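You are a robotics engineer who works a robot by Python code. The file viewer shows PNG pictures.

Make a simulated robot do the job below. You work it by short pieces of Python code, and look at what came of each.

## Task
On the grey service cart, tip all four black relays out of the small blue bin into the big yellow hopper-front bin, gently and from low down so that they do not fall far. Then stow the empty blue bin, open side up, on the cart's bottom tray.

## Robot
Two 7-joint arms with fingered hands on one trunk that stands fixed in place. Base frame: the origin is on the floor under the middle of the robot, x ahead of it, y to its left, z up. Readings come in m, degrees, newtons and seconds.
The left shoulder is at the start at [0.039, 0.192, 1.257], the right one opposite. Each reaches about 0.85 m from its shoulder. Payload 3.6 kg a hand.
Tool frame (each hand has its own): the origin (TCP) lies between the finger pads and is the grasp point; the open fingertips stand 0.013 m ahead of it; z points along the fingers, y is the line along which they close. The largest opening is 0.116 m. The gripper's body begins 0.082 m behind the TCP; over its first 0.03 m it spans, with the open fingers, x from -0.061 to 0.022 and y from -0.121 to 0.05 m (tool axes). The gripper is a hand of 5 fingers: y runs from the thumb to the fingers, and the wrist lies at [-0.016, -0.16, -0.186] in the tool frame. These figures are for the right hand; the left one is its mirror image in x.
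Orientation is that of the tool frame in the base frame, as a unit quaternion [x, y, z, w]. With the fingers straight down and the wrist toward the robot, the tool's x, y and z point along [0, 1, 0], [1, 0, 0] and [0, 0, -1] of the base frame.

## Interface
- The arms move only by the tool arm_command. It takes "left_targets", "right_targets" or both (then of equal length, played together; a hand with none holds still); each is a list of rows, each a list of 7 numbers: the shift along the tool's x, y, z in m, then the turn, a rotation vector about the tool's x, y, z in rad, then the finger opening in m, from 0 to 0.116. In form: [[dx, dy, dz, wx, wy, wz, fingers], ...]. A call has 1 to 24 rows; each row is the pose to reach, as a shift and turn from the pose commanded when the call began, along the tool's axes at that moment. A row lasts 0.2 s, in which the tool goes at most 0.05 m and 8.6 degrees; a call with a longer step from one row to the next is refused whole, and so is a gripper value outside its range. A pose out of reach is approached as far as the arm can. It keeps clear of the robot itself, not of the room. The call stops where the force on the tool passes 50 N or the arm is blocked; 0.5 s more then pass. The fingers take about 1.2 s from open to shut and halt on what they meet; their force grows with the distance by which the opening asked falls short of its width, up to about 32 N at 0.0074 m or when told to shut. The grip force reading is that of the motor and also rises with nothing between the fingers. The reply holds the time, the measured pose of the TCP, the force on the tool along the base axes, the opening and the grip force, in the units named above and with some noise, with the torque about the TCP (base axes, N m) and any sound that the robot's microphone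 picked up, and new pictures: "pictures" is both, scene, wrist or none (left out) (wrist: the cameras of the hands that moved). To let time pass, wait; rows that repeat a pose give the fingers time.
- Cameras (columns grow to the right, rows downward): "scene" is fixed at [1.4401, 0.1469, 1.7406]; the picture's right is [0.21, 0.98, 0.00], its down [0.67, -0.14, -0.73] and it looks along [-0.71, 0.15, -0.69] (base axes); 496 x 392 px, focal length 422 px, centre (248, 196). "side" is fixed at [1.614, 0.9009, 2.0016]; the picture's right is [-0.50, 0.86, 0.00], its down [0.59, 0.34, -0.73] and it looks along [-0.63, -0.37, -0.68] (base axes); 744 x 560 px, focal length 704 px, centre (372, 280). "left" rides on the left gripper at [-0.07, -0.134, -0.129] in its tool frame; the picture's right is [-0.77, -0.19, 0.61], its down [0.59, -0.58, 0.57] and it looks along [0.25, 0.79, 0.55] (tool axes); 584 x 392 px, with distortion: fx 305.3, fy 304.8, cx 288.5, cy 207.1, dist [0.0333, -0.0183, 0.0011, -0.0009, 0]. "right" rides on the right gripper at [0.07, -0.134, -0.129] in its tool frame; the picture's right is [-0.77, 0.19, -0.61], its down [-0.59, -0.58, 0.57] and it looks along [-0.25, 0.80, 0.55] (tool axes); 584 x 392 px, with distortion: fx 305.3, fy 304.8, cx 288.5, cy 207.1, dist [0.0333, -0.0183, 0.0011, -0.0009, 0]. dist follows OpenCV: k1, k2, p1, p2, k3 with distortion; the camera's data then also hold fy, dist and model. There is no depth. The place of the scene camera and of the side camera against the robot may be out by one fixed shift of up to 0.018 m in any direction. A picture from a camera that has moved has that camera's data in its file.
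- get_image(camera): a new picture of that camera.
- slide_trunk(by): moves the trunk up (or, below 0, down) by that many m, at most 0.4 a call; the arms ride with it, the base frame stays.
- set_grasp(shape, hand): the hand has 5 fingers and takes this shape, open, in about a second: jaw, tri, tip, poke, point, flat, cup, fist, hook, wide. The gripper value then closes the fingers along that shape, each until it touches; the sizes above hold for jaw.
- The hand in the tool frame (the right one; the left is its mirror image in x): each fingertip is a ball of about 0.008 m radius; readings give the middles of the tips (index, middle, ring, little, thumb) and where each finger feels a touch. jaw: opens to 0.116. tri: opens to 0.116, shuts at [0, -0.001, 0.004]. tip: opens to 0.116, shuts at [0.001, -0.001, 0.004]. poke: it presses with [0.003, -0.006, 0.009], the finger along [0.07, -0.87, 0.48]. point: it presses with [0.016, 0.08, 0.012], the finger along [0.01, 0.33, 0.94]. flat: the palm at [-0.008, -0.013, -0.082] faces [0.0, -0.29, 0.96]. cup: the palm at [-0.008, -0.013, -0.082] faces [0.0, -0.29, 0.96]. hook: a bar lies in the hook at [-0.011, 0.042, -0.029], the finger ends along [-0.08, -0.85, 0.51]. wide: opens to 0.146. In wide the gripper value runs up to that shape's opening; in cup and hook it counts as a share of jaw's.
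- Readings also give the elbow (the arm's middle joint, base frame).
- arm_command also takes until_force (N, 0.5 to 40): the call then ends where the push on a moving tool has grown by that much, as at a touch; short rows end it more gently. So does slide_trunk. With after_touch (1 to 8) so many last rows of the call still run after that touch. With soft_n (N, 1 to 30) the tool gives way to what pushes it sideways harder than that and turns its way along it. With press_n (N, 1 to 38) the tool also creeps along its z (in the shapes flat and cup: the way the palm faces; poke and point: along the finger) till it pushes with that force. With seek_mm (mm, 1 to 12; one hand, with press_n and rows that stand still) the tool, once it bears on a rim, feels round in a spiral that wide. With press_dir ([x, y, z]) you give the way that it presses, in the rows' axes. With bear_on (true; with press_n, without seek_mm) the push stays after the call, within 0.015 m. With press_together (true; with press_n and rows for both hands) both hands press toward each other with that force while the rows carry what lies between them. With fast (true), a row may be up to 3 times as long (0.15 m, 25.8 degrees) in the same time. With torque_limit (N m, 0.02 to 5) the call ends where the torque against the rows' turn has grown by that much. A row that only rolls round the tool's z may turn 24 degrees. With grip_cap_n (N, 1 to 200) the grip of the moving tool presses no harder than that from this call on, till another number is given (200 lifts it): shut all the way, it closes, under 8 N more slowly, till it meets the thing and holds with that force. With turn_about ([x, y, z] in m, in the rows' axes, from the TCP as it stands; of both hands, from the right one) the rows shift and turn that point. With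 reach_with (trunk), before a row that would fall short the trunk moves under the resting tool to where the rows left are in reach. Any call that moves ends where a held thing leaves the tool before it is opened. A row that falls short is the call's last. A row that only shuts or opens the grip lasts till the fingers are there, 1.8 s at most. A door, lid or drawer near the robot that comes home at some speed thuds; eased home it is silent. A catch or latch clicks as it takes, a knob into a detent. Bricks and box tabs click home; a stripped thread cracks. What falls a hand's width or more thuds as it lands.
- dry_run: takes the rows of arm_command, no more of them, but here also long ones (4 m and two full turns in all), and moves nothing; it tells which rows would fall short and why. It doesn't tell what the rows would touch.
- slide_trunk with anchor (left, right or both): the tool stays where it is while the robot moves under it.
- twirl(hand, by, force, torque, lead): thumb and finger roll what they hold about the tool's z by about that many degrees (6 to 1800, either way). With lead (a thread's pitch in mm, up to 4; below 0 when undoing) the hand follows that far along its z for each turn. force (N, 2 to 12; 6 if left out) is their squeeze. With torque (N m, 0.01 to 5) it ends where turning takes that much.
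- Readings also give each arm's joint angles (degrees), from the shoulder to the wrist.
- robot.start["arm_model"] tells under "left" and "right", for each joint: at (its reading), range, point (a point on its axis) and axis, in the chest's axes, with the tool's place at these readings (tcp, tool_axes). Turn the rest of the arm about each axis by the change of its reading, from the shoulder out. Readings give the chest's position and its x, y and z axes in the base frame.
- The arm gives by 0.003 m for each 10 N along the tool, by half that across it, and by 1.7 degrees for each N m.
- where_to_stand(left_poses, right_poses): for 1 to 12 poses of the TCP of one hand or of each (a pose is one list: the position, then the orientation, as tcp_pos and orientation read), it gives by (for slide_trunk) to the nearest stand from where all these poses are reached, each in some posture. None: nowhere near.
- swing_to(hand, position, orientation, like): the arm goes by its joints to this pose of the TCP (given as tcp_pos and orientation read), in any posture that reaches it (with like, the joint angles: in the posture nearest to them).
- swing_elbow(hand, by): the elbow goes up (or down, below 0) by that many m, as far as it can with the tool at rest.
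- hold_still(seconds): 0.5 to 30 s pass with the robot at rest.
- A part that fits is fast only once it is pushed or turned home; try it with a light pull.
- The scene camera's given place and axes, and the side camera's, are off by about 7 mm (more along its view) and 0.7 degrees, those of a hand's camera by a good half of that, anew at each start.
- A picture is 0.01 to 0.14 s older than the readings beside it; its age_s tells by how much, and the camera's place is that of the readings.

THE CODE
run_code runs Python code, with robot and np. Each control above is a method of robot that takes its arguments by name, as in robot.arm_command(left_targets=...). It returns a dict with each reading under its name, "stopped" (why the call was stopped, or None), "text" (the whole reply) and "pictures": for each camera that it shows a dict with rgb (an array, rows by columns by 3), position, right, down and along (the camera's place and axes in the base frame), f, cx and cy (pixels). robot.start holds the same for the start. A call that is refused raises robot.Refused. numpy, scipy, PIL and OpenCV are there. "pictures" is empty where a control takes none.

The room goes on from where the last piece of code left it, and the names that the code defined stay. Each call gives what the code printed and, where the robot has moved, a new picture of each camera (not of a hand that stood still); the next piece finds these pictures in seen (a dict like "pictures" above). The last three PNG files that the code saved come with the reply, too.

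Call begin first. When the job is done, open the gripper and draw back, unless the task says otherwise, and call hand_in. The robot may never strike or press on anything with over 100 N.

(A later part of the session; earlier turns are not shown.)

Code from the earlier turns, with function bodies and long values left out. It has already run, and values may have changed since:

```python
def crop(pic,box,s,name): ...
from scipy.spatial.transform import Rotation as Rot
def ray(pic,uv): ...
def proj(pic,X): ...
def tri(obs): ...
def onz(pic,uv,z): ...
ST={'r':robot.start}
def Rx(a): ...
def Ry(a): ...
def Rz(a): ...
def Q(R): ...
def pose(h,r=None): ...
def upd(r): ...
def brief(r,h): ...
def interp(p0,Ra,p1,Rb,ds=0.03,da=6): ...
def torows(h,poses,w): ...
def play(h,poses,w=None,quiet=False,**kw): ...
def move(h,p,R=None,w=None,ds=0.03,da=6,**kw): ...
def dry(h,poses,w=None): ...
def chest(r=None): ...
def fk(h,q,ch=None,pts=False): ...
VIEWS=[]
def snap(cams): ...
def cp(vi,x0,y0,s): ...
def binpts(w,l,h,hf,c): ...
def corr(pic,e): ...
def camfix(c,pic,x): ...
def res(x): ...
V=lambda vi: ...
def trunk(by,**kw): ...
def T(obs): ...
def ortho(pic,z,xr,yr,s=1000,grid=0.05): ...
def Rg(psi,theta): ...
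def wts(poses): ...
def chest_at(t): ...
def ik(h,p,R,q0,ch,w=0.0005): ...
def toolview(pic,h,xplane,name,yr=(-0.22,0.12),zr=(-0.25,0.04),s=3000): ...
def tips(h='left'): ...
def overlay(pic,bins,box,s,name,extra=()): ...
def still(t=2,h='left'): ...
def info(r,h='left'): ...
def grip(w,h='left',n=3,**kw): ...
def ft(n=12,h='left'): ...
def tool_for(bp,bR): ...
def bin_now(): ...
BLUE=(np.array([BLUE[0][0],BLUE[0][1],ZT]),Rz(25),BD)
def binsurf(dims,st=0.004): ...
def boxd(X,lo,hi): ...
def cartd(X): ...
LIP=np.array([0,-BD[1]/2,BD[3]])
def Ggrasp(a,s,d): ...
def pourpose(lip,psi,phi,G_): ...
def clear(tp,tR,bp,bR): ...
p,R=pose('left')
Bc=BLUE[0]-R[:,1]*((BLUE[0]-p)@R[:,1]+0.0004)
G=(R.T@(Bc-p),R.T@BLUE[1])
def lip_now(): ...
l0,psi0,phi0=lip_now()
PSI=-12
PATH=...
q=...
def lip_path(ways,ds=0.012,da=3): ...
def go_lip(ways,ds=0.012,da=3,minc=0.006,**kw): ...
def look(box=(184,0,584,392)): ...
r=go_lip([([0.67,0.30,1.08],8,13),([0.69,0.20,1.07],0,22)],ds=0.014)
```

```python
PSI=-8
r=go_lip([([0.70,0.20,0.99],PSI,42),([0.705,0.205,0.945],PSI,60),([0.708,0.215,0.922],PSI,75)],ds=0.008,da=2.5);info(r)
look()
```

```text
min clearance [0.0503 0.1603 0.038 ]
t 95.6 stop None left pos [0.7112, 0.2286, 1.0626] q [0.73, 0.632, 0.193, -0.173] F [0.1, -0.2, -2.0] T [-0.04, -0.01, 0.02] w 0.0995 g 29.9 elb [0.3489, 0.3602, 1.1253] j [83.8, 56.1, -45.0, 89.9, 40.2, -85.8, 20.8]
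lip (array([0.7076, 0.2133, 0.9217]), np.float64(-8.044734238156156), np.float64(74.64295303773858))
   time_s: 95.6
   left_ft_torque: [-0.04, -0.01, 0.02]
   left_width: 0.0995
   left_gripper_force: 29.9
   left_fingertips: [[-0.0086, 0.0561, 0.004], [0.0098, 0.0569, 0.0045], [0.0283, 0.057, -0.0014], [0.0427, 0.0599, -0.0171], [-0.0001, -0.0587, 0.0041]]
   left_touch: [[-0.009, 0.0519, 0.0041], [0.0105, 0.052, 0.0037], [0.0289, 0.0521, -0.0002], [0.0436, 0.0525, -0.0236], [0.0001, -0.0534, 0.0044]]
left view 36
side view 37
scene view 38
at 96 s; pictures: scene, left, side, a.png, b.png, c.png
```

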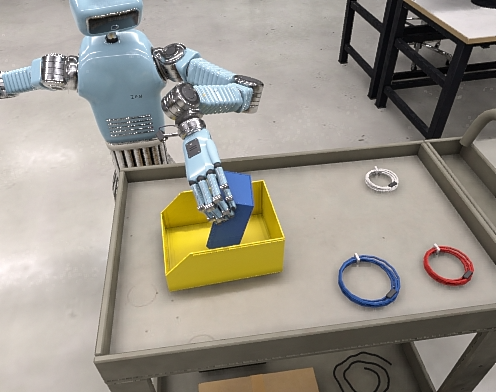

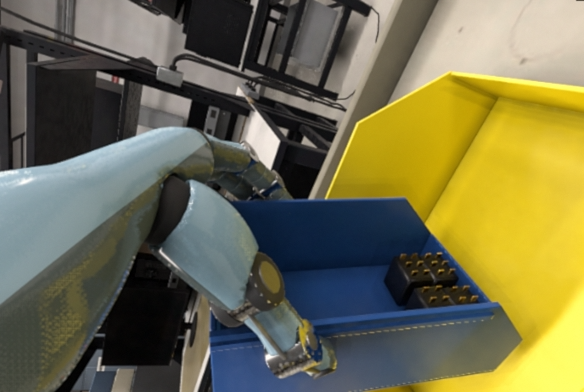

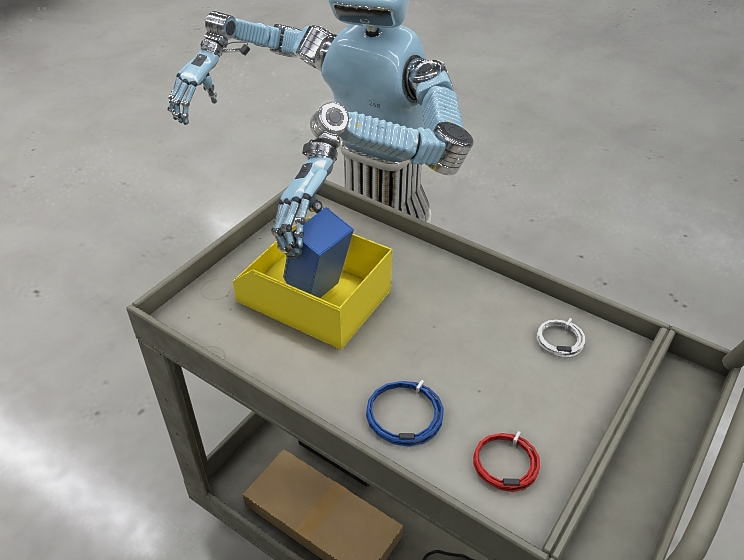

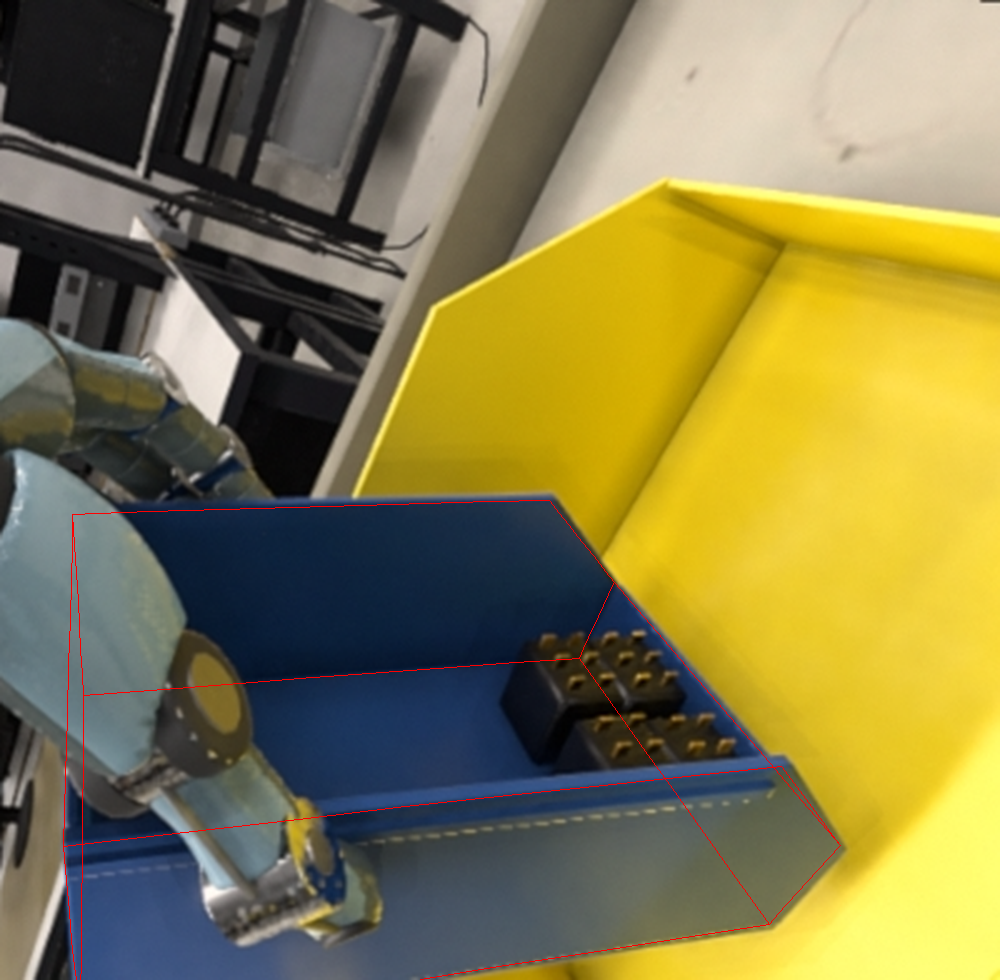

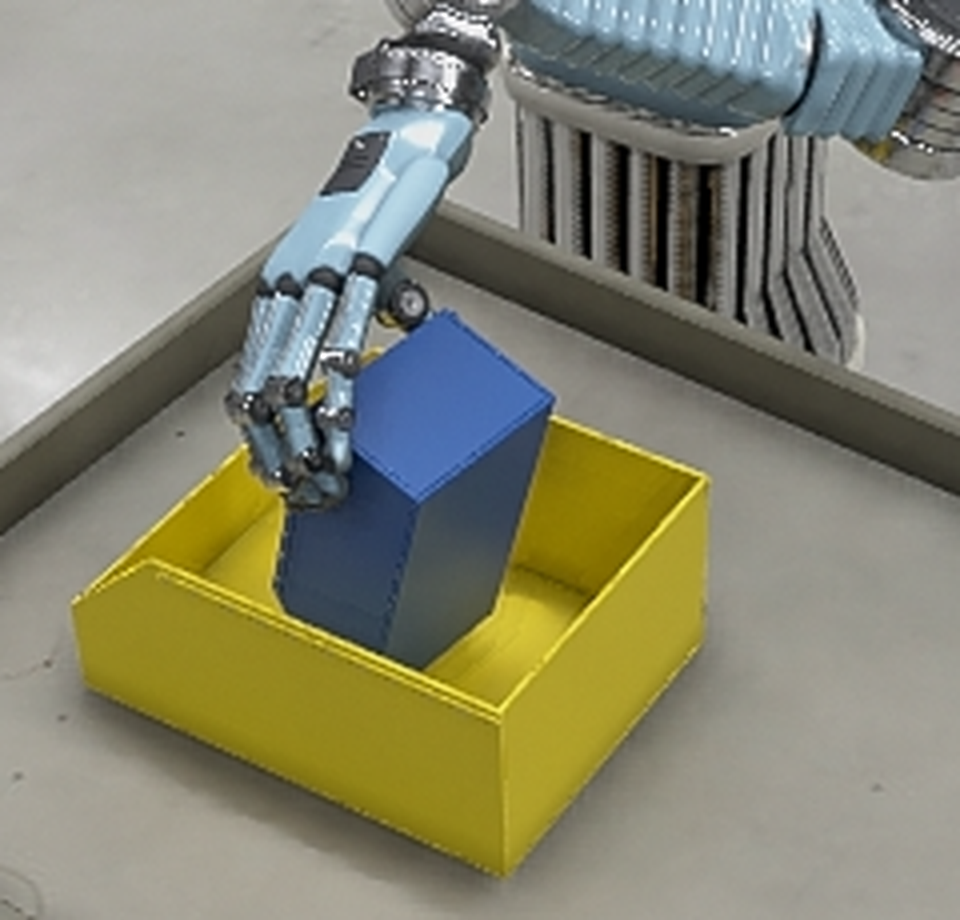

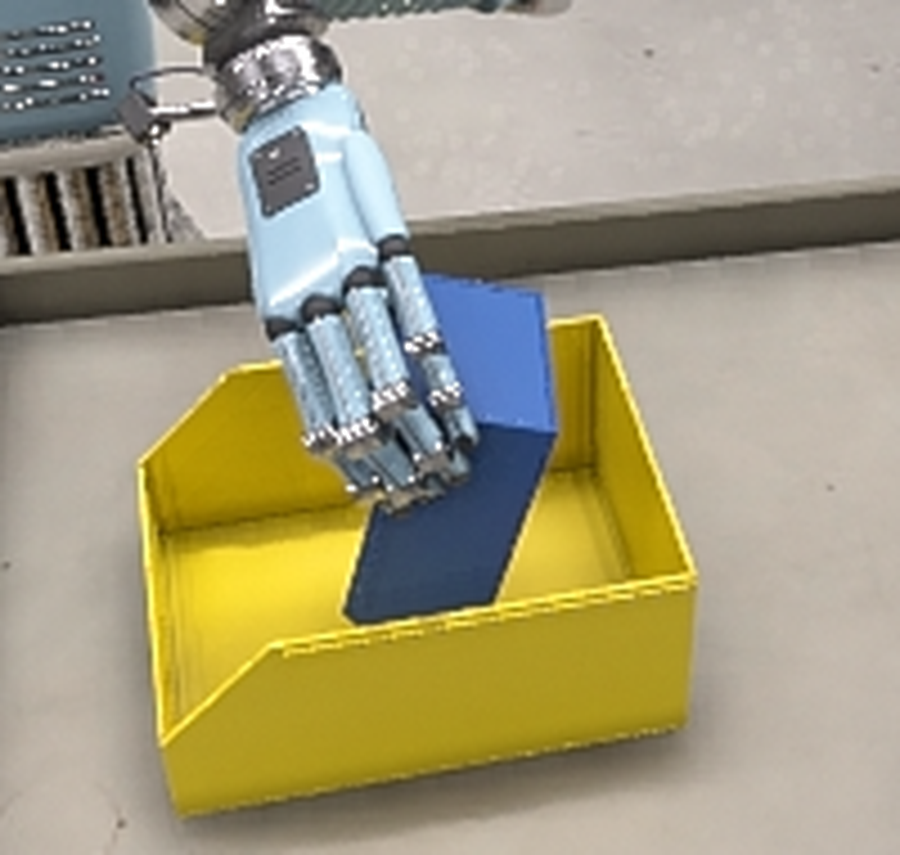

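```python
r=go_lip([([0.71,0.22,0.904],PSI,90)],ds=0.004,da=2,until_force=5);info(r)
if not r['stopped']:
    r=go_lip([([0.712,0.222,0.903],PSI,105)],ds=0.004,da=1.2);info(r)
r=still(1.5);info(r)
look()
```

```text
min clearance [0.0385 0.1397 0.0383]
t 97.8 stop None left pos [0.7069, 0.1973, 1.0429] q [0.694, 0.606, 0.293, -0.254] F [0.0, 0.1, -3.4] T [-0.14, 0.02, 0.03] w 0.0991 g 30.4 elb [0.3721, 0.3323, 1.1204] j [85.9, 49.9, -54.9, 93.3, 26.9, -92.4, 22.1]
lip (array([0.7101, 0.2199, 0.903 ]), np.float64(-7.779972882118836), np.float64(90.24454569191703))
   time_s: 97.8
   left_ft_torque: [-0.14, 0.02, 0.03]
   left_width: 0.0991
   left_gripper_force: 30.4
   left_fingertips: [[-0.0086, 0.056, 0.0036], [0.0098, 0.0569, 0.0045], [0.028, 0.0561, -0.0006], [0.0425, 0.061, -0.0172], [0.0003, -0.0576, 0.0041]]
   left_touch: [[-0.0078, 0.0517, 0.0038], [0.01, 0.0522, 0.0043], [0.0274, 0.0516, 0.0004], [0.0421, 0.052, -0.0238], [0.0006, -0.0531, 0.0035]]
min clearance [0.0299 0.1007 0.0375]
t 100.9 stop None left pos [0.7031, 0.1654, 1.0348] q [0.653, 0.565, 0.381, -0.332] F [-0.1, 0.3, -3.0] T [-0.19, -0.01, -0.01] w 0.0991 g 30.6 elb [0.3839, 0.2902, 1.1146] j [88.8, 42.4, -64.6, 92.0, 16.8, -98.7, 19.7]
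lip (array([0.7108, 0.2232, 0.9056]), np.float64(-8.16262243187983), np.float64(105.27058797641872))
   time_s: 100.9
   left_ft_torque: [-0.19, -0.01, -0.01]
   left_width: 0.0991
   left_gripper_force: 30.6
   left_fingertips: [[-0.0076, 0.056, 0.0033], [0.0098, 0.0569, 0.0045], [0.027, 0.0567, -0.0002], [0.0425, 0.061, -0.0172], [0.0003, -0.0576, 0.0041]]
   left_touch: [[-0.0093, 0.0524, 0.0042], [0.0096, 0.0525, 0.0039], [0.0279, 0.0518, -0.0003], [0.042, 0.0521, -0.0227], [0.0001, -0.0527, 0.004]]
F [0.2, -0.4, -2.4] T [-0.19, 0.02, -0.02] w 0.0977 g 30.3
   time_s: 102.4
   left_mean force: [-0.11, -0.14, -2.35]
   left_ft_torque: [-0.19, 0.02, -0.02]
   left_width: 0.0977
   left_gripper_force: 30.3
   left_fingertips: [[-0.0076, 0.056, 0.0033], [0.0098, 0.0569, 0.0045], [0.0266, 0.0592, -0.0016], [0.0425, 0.061, -0.0172], [0.0003, -0.0576, 0.0041]]
   left_touch: [[-0.0094, 0.0525, 0.0043], [0.0097, 0.0517, 0.0043], [0.027, 0.0516, -0.0013], [0.0421, 0.0525, -0.0227], [-0.0012, -0.0531, 0.0041]]
left view 39
side view 40
scene view 41
at 102 s; pictures: scene, left, side, a.png, b.png, c.png
```

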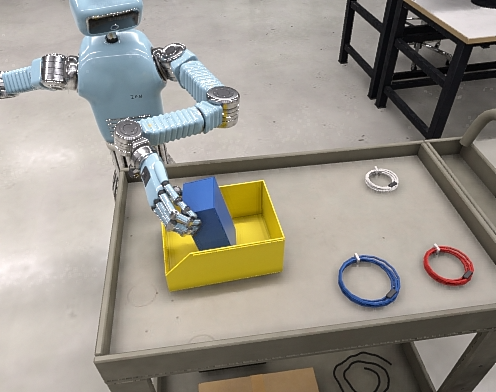

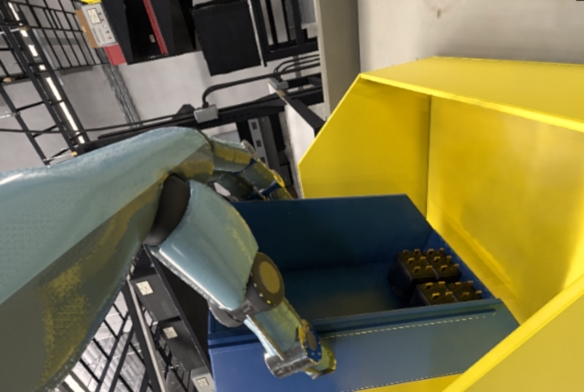

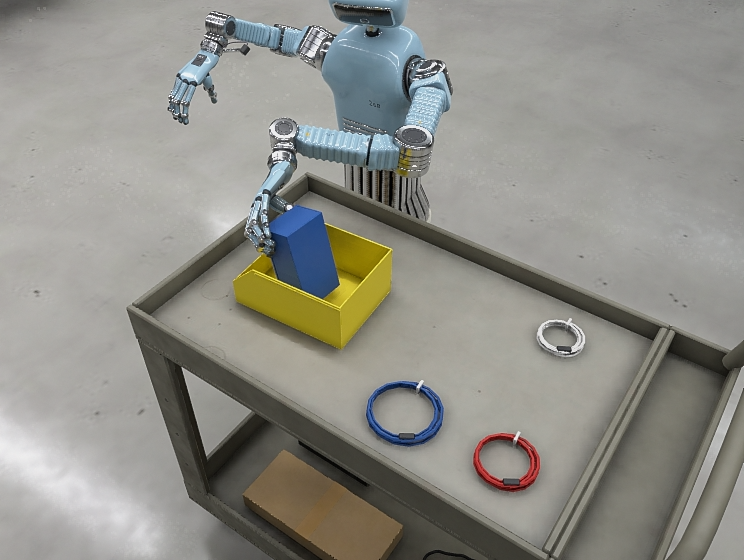

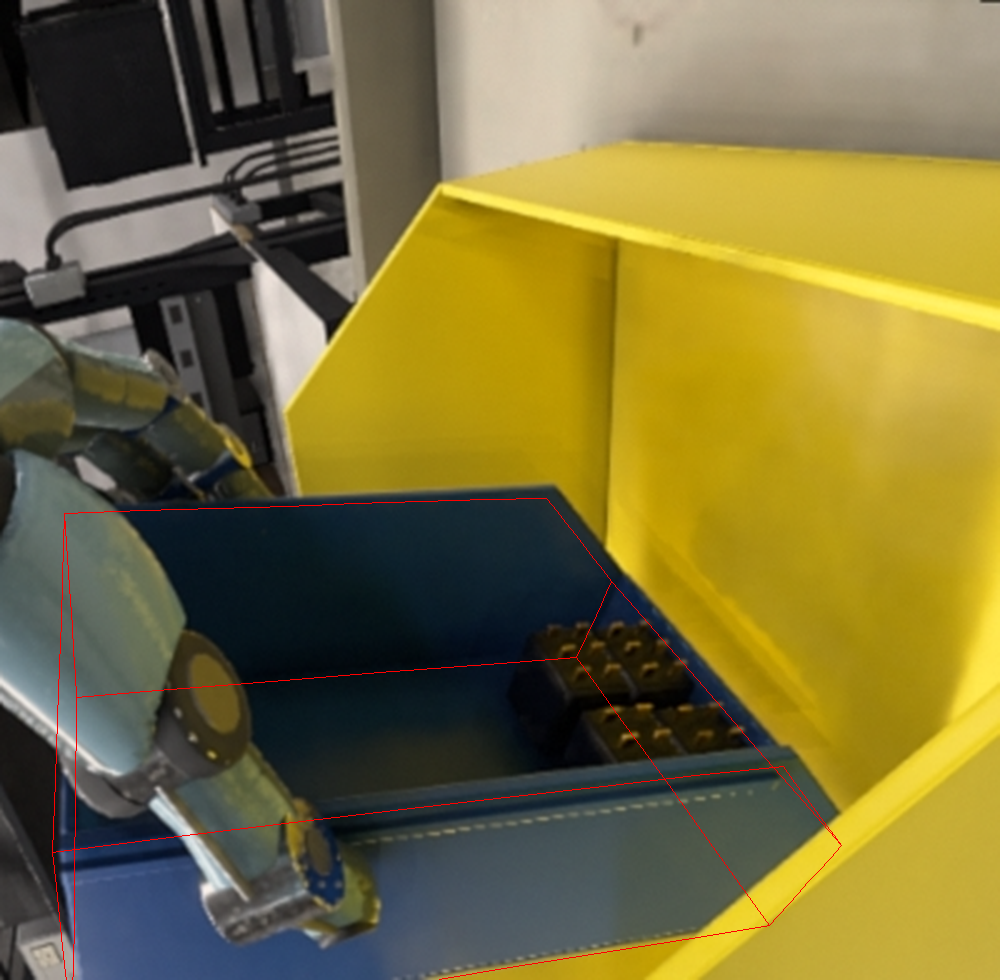

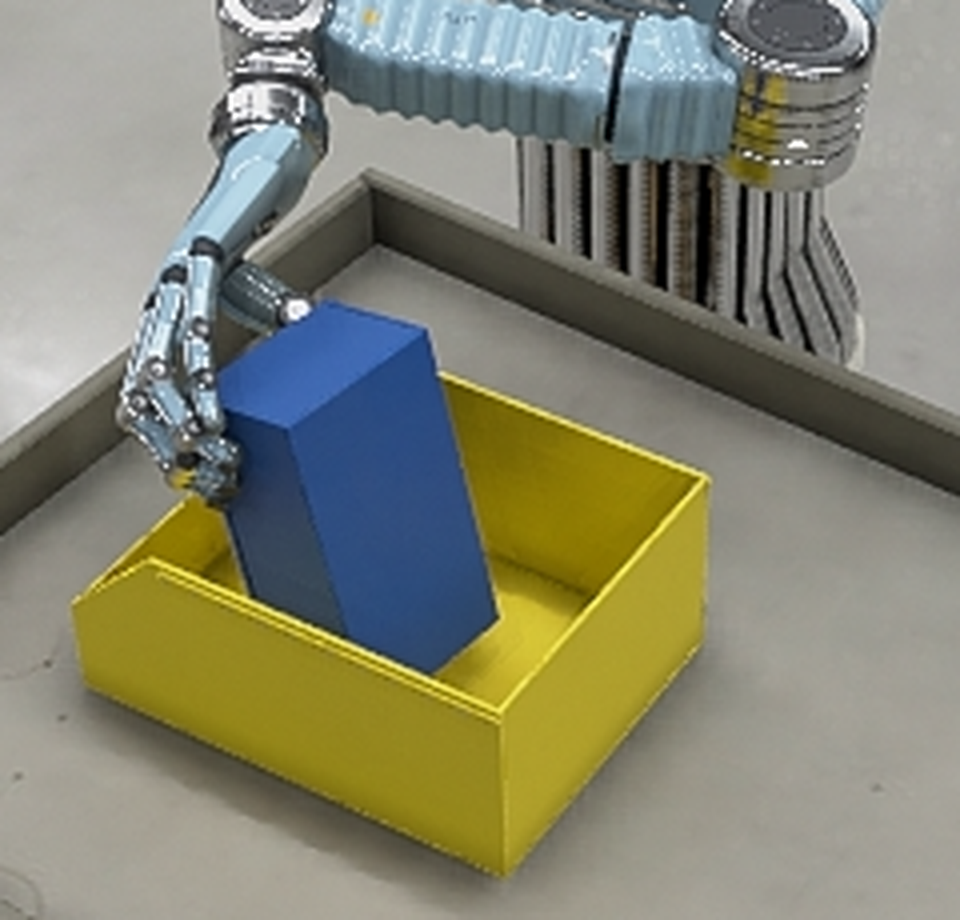

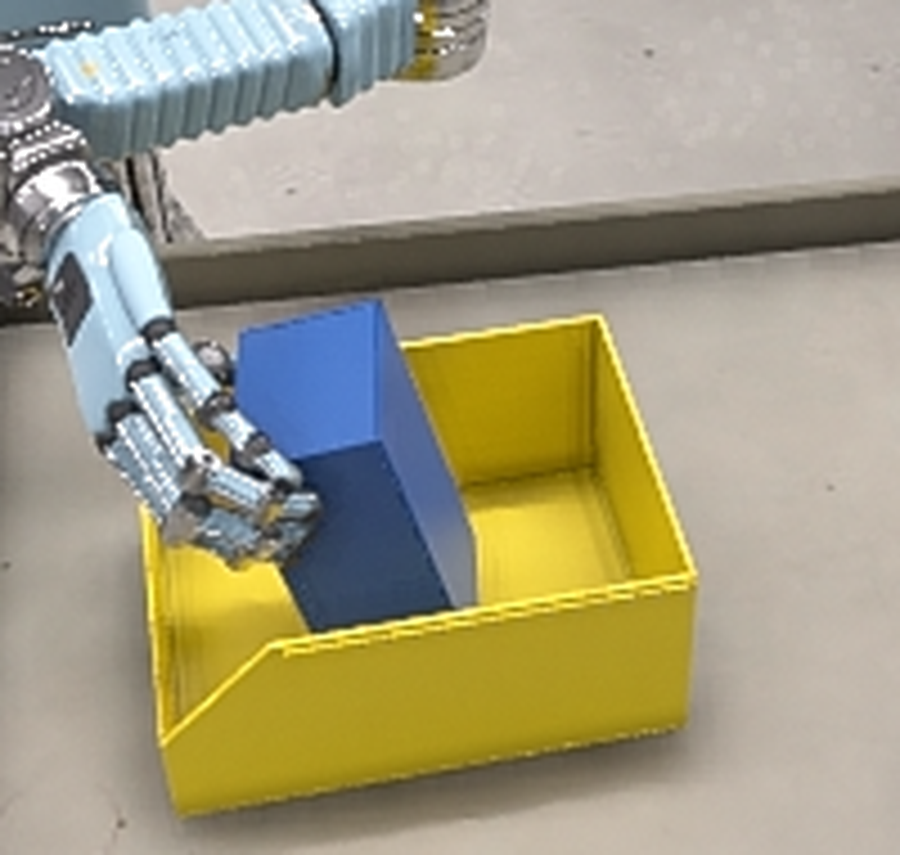

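```python
r=go_lip([([0.713,0.224,0.903],PSI,116)],ds=0.004,da=0.8);info(r)
r=still(1.5);info(r)
look()
```

```text
min clearance [0.0307 0.0563 0.0369]
t 105.6 stop None left pos [0.7036, 0.1452, 1.018] q [0.614, 0.535, 0.438, -0.381] F [-0.2, 1.0, -0.3] T [-0.02, 0.04, 0.01] w 0.0977 g 29.8 elb [0.3937, 0.2589, 1.107] j [90.2, 36.7, -73.0, 88.5, 10.5, -101.6, 19.2]
lip (array([0.7145, 0.2249, 0.9013]), np.float64(-7.917986685662699), np.float64(115.56011853689085))
   time_s: 105.6
   left_ft_torque: [-0.02, 0.04, 0.01]
   left_width: 0.0977
   left_gripper_force: 29.8
   left_fingertips: [[-0.0076, 0.056, 0.0033], [0.0098, 0.0569, 0.0045], [0.0285, 0.0569, -0.0008], [0.0442, 0.0607, -0.0167], [0.0003, -0.0576, 0.0041]]
   left_touch: [[-0.0092, 0.0519, 0.0042], [0.0097, 0.0522, 0.004], [0.028, 0.0519, -0.0006], [0.0427, 0.0526, -0.0231], [0.0, -0.0528, 0.0041]]
F [-0.2, 0.1, -2.1] T [-0.05, 0.03, -0.03] w 0.0977 g 30.2
   time_s: 107.2
   left_mean force: [-0.07, -0.01, -1.24]
   left_ft_torque: [-0.05, 0.03, -0.03]
   left_width: 0.0977
   left_gripper_force: 30.2
   left_fingertips: [[-0.0076, 0.056, 0.0033], [0.0098, 0.0569, 0.0045], [0.0285, 0.0569, -0.0008], [0.0437, 0.0625, -0.0165], [0.0003, -0.0576, 0.0041]]
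   left_touch: [[-0.0091, 0.0518, 0.0039], [0.0099, 0.0519, 0.004], [0.0281, 0.0521, -0.0009], [0.042, 0.0511, -0.0239], [0.0, -0.053, 0.004]]
left view 42
side view 43
scene view 44
at 107 s; pictures: scene, left, side, a.png, b.png, c.png
```

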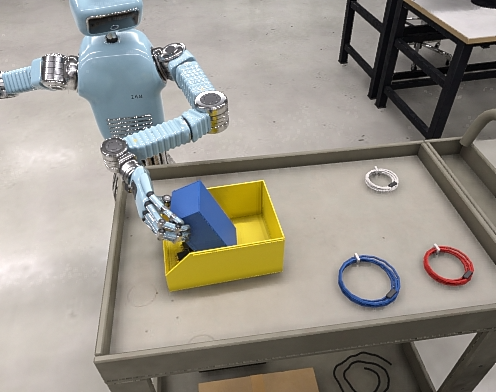

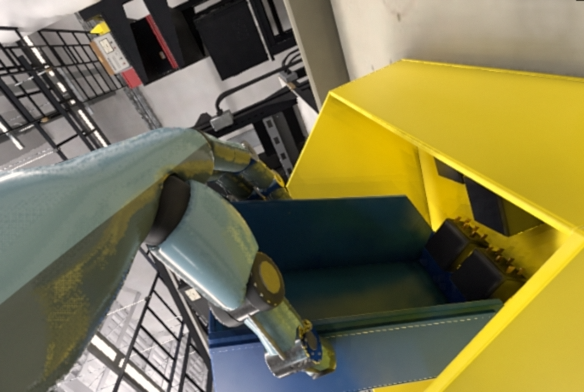

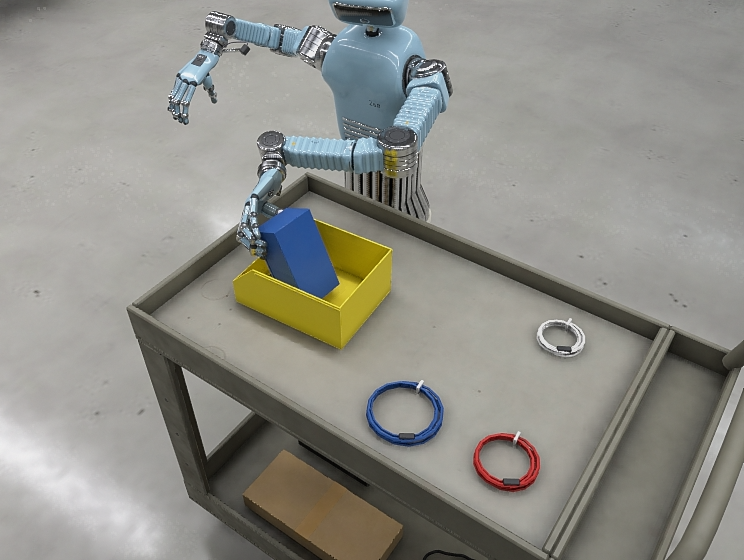

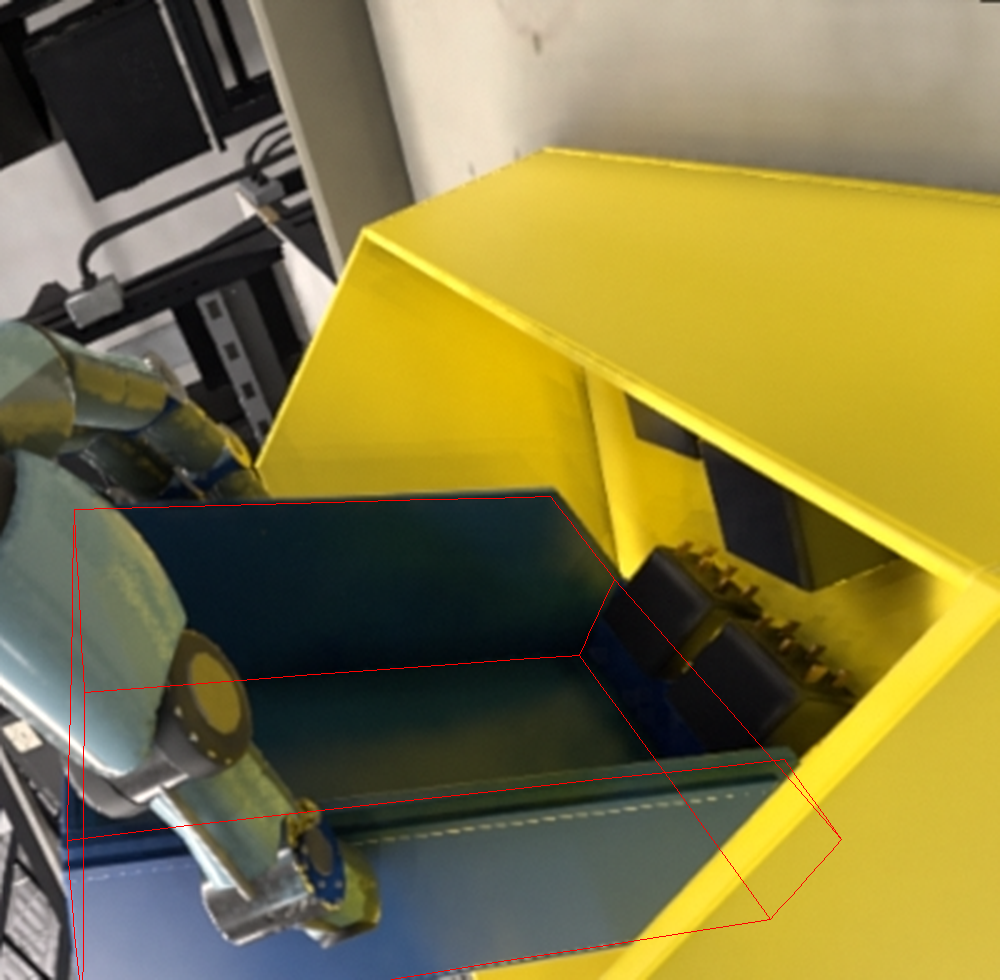

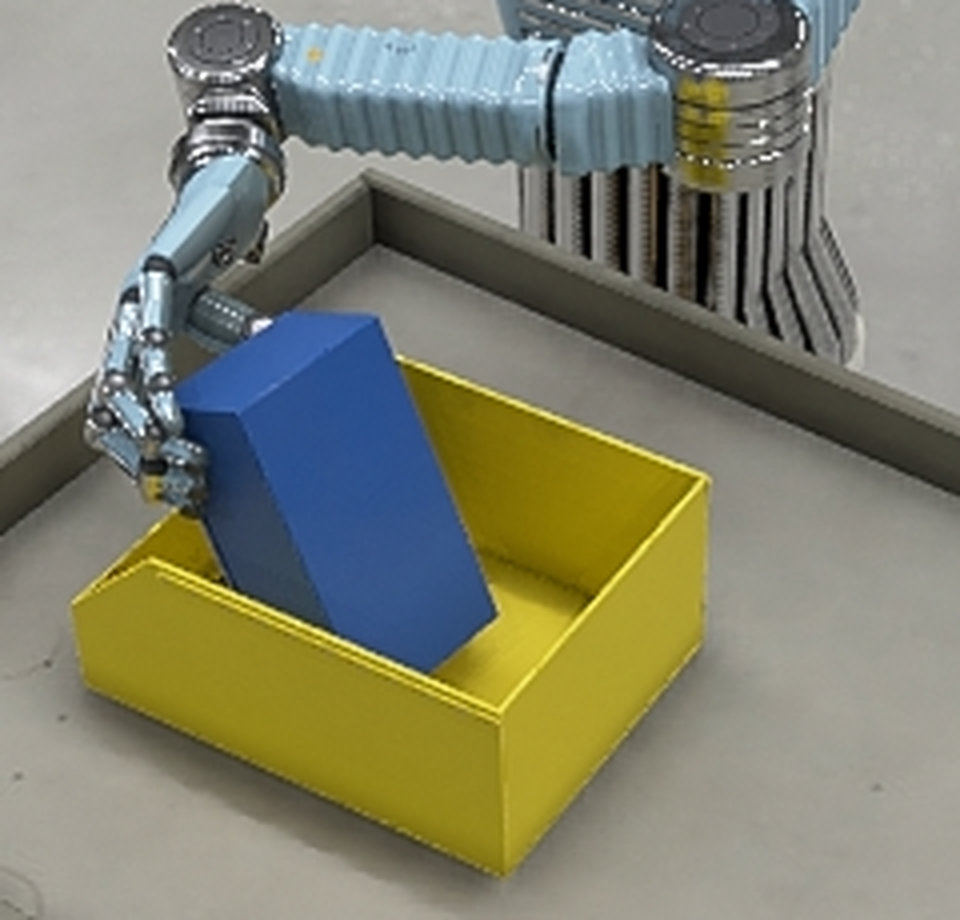

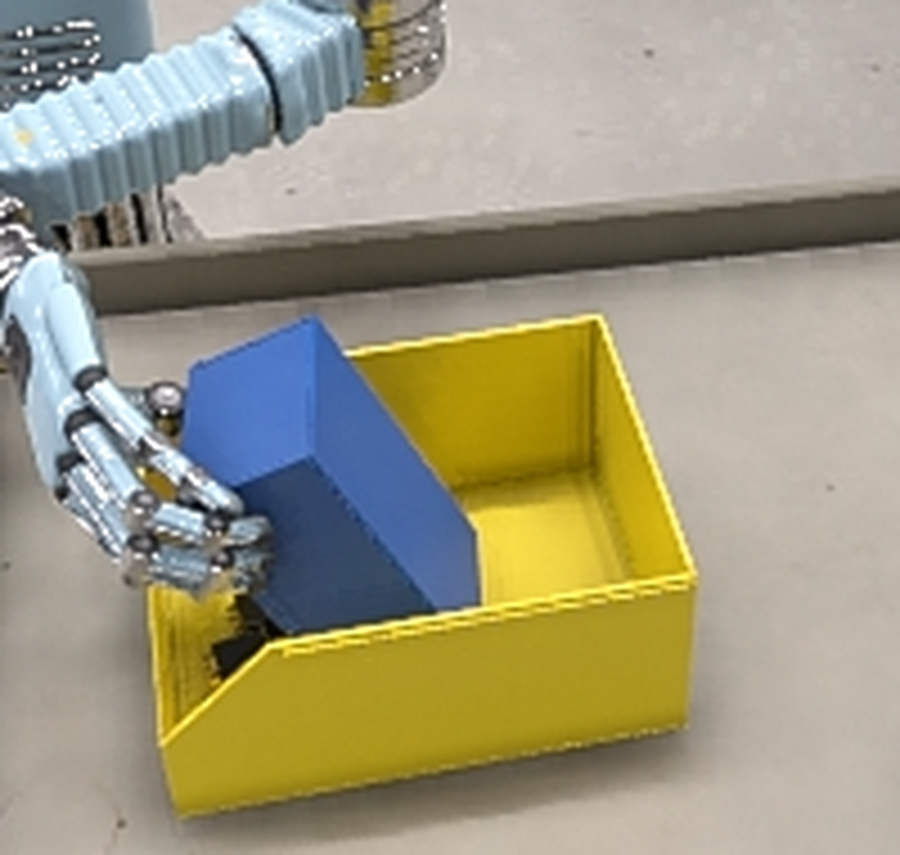

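```python
r=go_lip([([0.717,0.252,0.904],PSI,117)],ds=0.002,da=0.8);info(r)
r=still(1.5);info(r)
look()
```

```text
min clearance [0.0192 0.0576 0.0329]
t 110.2 stop None left pos [0.7069, 0.1677, 1.0169] q [0.611, 0.528, 0.443, -0.39] F [0.6, -0.1, -1.1] T [-0.06, 0.0, 0.01] w 0.0977 g 29.7 elb [0.3887, 0.2787, 1.1062] j [89.1, 39.8, -73.1, 89.9, 10.1, -100.0, 18.0]
lip (array([0.7172, 0.2502, 0.9021]), np.float64(-7.990178997488015), np.float64(116.91896608023383))
   time_s: 110.2
   left_ft_torque: [-0.06, 0.0, 0.01]
   left_width: 0.0977
   left_gripper_force: 29.7
   left_fingertips: [[-0.0076, 0.056, 0.0033], [0.0098, 0.0569, 0.0045], [0.0285, 0.0569, -0.0008], [0.0437, 0.0625, -0.0165], [0.0003, -0.0576, 0.0041]]
   left_touch: [[-0.0086, 0.0512, 0.0039], [0.01, 0.0521, 0.0039], [0.0278, 0.0518, -0.0014], [0.0422, 0.0532, -0.0235], [0.0002, -0.0533, 0.0036]]
F [-0.6, 0.1, -0.2] T [-0.05, -0.02, -0.01] w 0.0977 g 30.3
   time_s: 111.7
   left_mean force: [-0.12, 0.27, -1.0]
   left_ft_torque: [-0.05, -0.02, -0.01]
   left_width: 0.0977
   left_gripper_force: 30.3
   left_fingertips: [[-0.0076, 0.056, 0.0033], [0.0098, 0.0569, 0.0045], [0.0269, 0.0567, -0.0012], [0.0447, 0.0615, -0.016], [0.0003, -0.0576, 0.0041]]
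   left_touch: [[-0.009, 0.0522, 0.0043], [0.0106, 0.0515, 0.0044], [0.026, 0.0519, -0.0005], [0.0429, 0.0525, -0.0233], [-0.0004, -0.0522, 0.0043]]
left view 45
side view 46
scene view 47
at 112 s; pictures: scene, left, side, a.png, b.png, c.png
```

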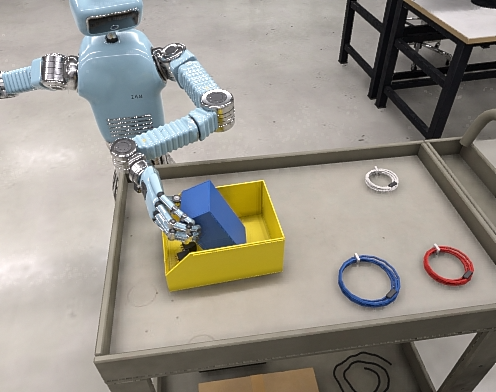

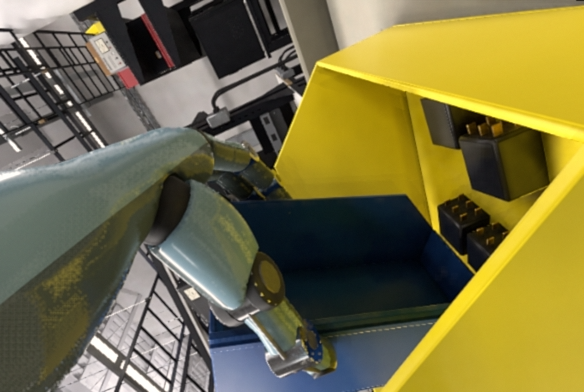

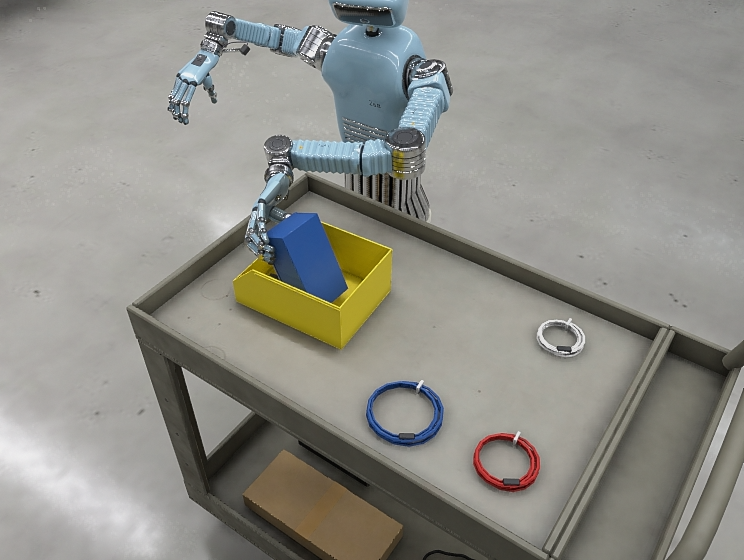

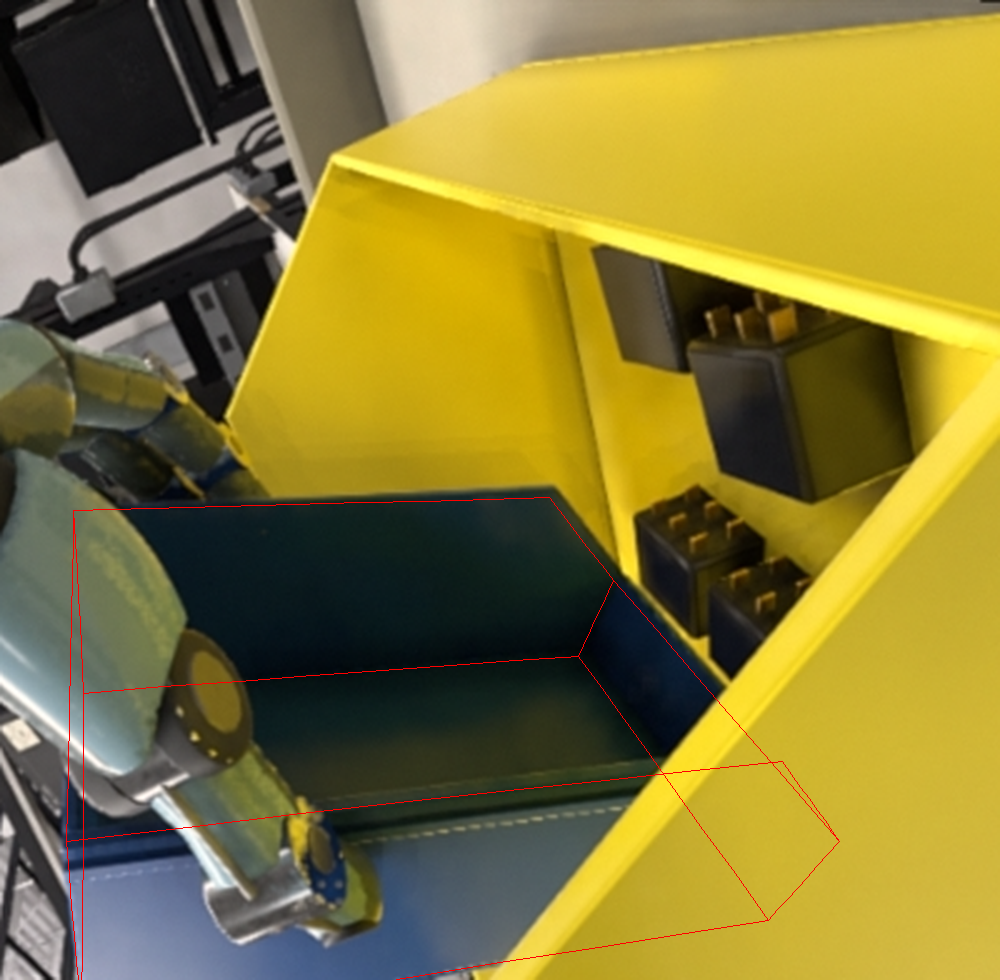

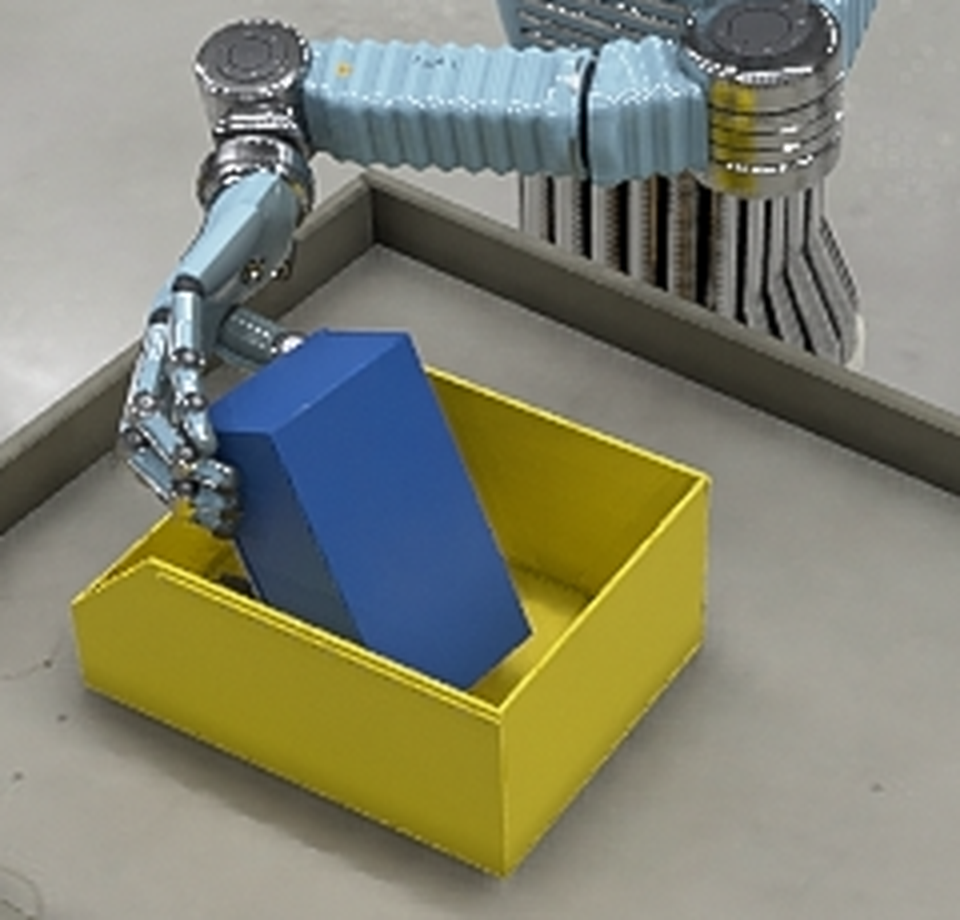

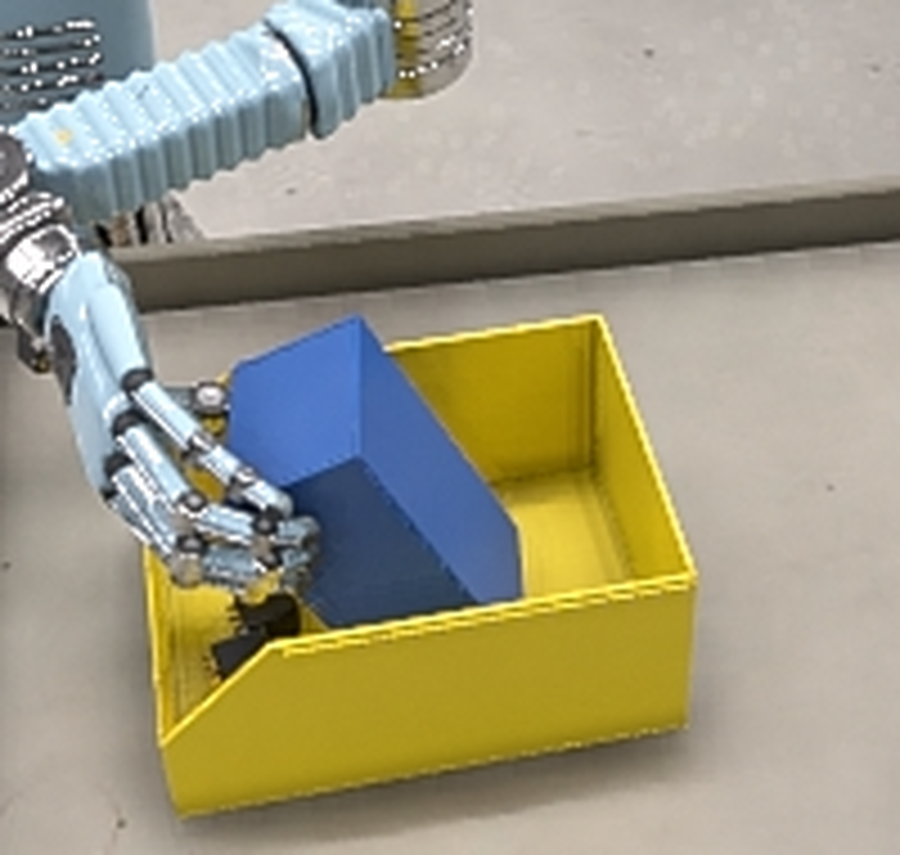

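```python
r=go_lip([([0.716,0.258,0.925],PSI,116),([0.712,0.255,0.965],PSI,108)],ds=0.005,da=2)
r=go_lip([([0.70,0.23,1.01],-5,70),([0.68,0.22,1.075],0,35),([0.62,0.32,1.085],12,10),([0.56,0.40,1.08],20,0)],ds=0.016,da=4);info(r)
r=still(1.5);info(r)
look()
```

```text
min clearance [0.02   0.0768 0.033 ]
t 115.0 stop None left pos [0.7028, 0.1908, 1.0924] q [0.643, 0.555, 0.399, -0.347] F [0.1, 0.7, -1.1] T [-0.05, -0.02, -0.02] w 0.0977 g 30.3 elb [0.3784, 0.304, 1.1505] j [93.9, 47.5, -64.0, 93.4, 20.7, -99.0, 14.3]
lip (array([0.7116, 0.2555, 0.9666]), np.float64(-8.289021159048291), np.float64(108.40239655854542))
min clearance [0.0836 0.1607 0.0366]
t 122.7 stop None left pos [0.5146, 0.5329, 1.1024] q [0.53, 0.759, -0.218, 0.311] F [0.7, -0.5, -0.9] T [0.01, 0.0, -0.03] w 0.0977 g 30.2 elb [0.1125, 0.4985, 1.0451] j [12.4, 76.5, 44.5, 79.4, 92.9, -76.6, 26.2]
lip (array([0.5625, 0.4014, 1.0802]), np.float64(20.220164480231773), np.float64(-0.01819571086366785))
   time_s: 122.7
   left_ft_torque: [0.01, 0.0, -0.03]
   left_width: 0.0977
   left_gripper_force: 30.2
   left_fingertips: [[-0.0076, 0.056, 0.0033], [0.01, 0.0566, 0.0038], [0.0268, 0.0581, -0.0009], [0.0442, 0.0592, -0.0167], [0.0003, -0.0576, 0.0041]]
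   left_touch: [[-0.009, 0.0516, 0.0047], [0.0104, 0.0523, 0.0049], [0.0273, 0.0521, -0.0005], [0.0423, 0.0524, -0.0226], [-0.0002, -0.0529, 0.0041]]
F [-0.5, -0.4, -1.8] T [0.04, 0.0, -0.04] w 0.0977 g 29.7
   time_s: 124.2
   left_mean force: [-0.14, 0.05, -1.1]
   left_ft_torque: [0.04, 0.0, -0.04]
   left_width: 0.0977
   left_gripper_force: 29.7
   left_fingertips: [[-0.0076, 0.056, 0.0033], [0.01, 0.0566, 0.0038], [0.0268, 0.0581, -0.0009], [0.0442, 0.0592, -0.0167], [0.0003, -0.0576, 0.0041]]
   left_touch: [[-0.0088, 0.052, 0.0041], [0.0101, 0.051, 0.0038], [0.0264, 0.0523, -0.0016], [0.0436, 0.0523, -0.0225], [-0.0001, -0.0537, 0.0031]]
left view 48
side view 49
scene view 50
at 124 s; pictures: scene, left, side, a.png, b.png, c.png
```

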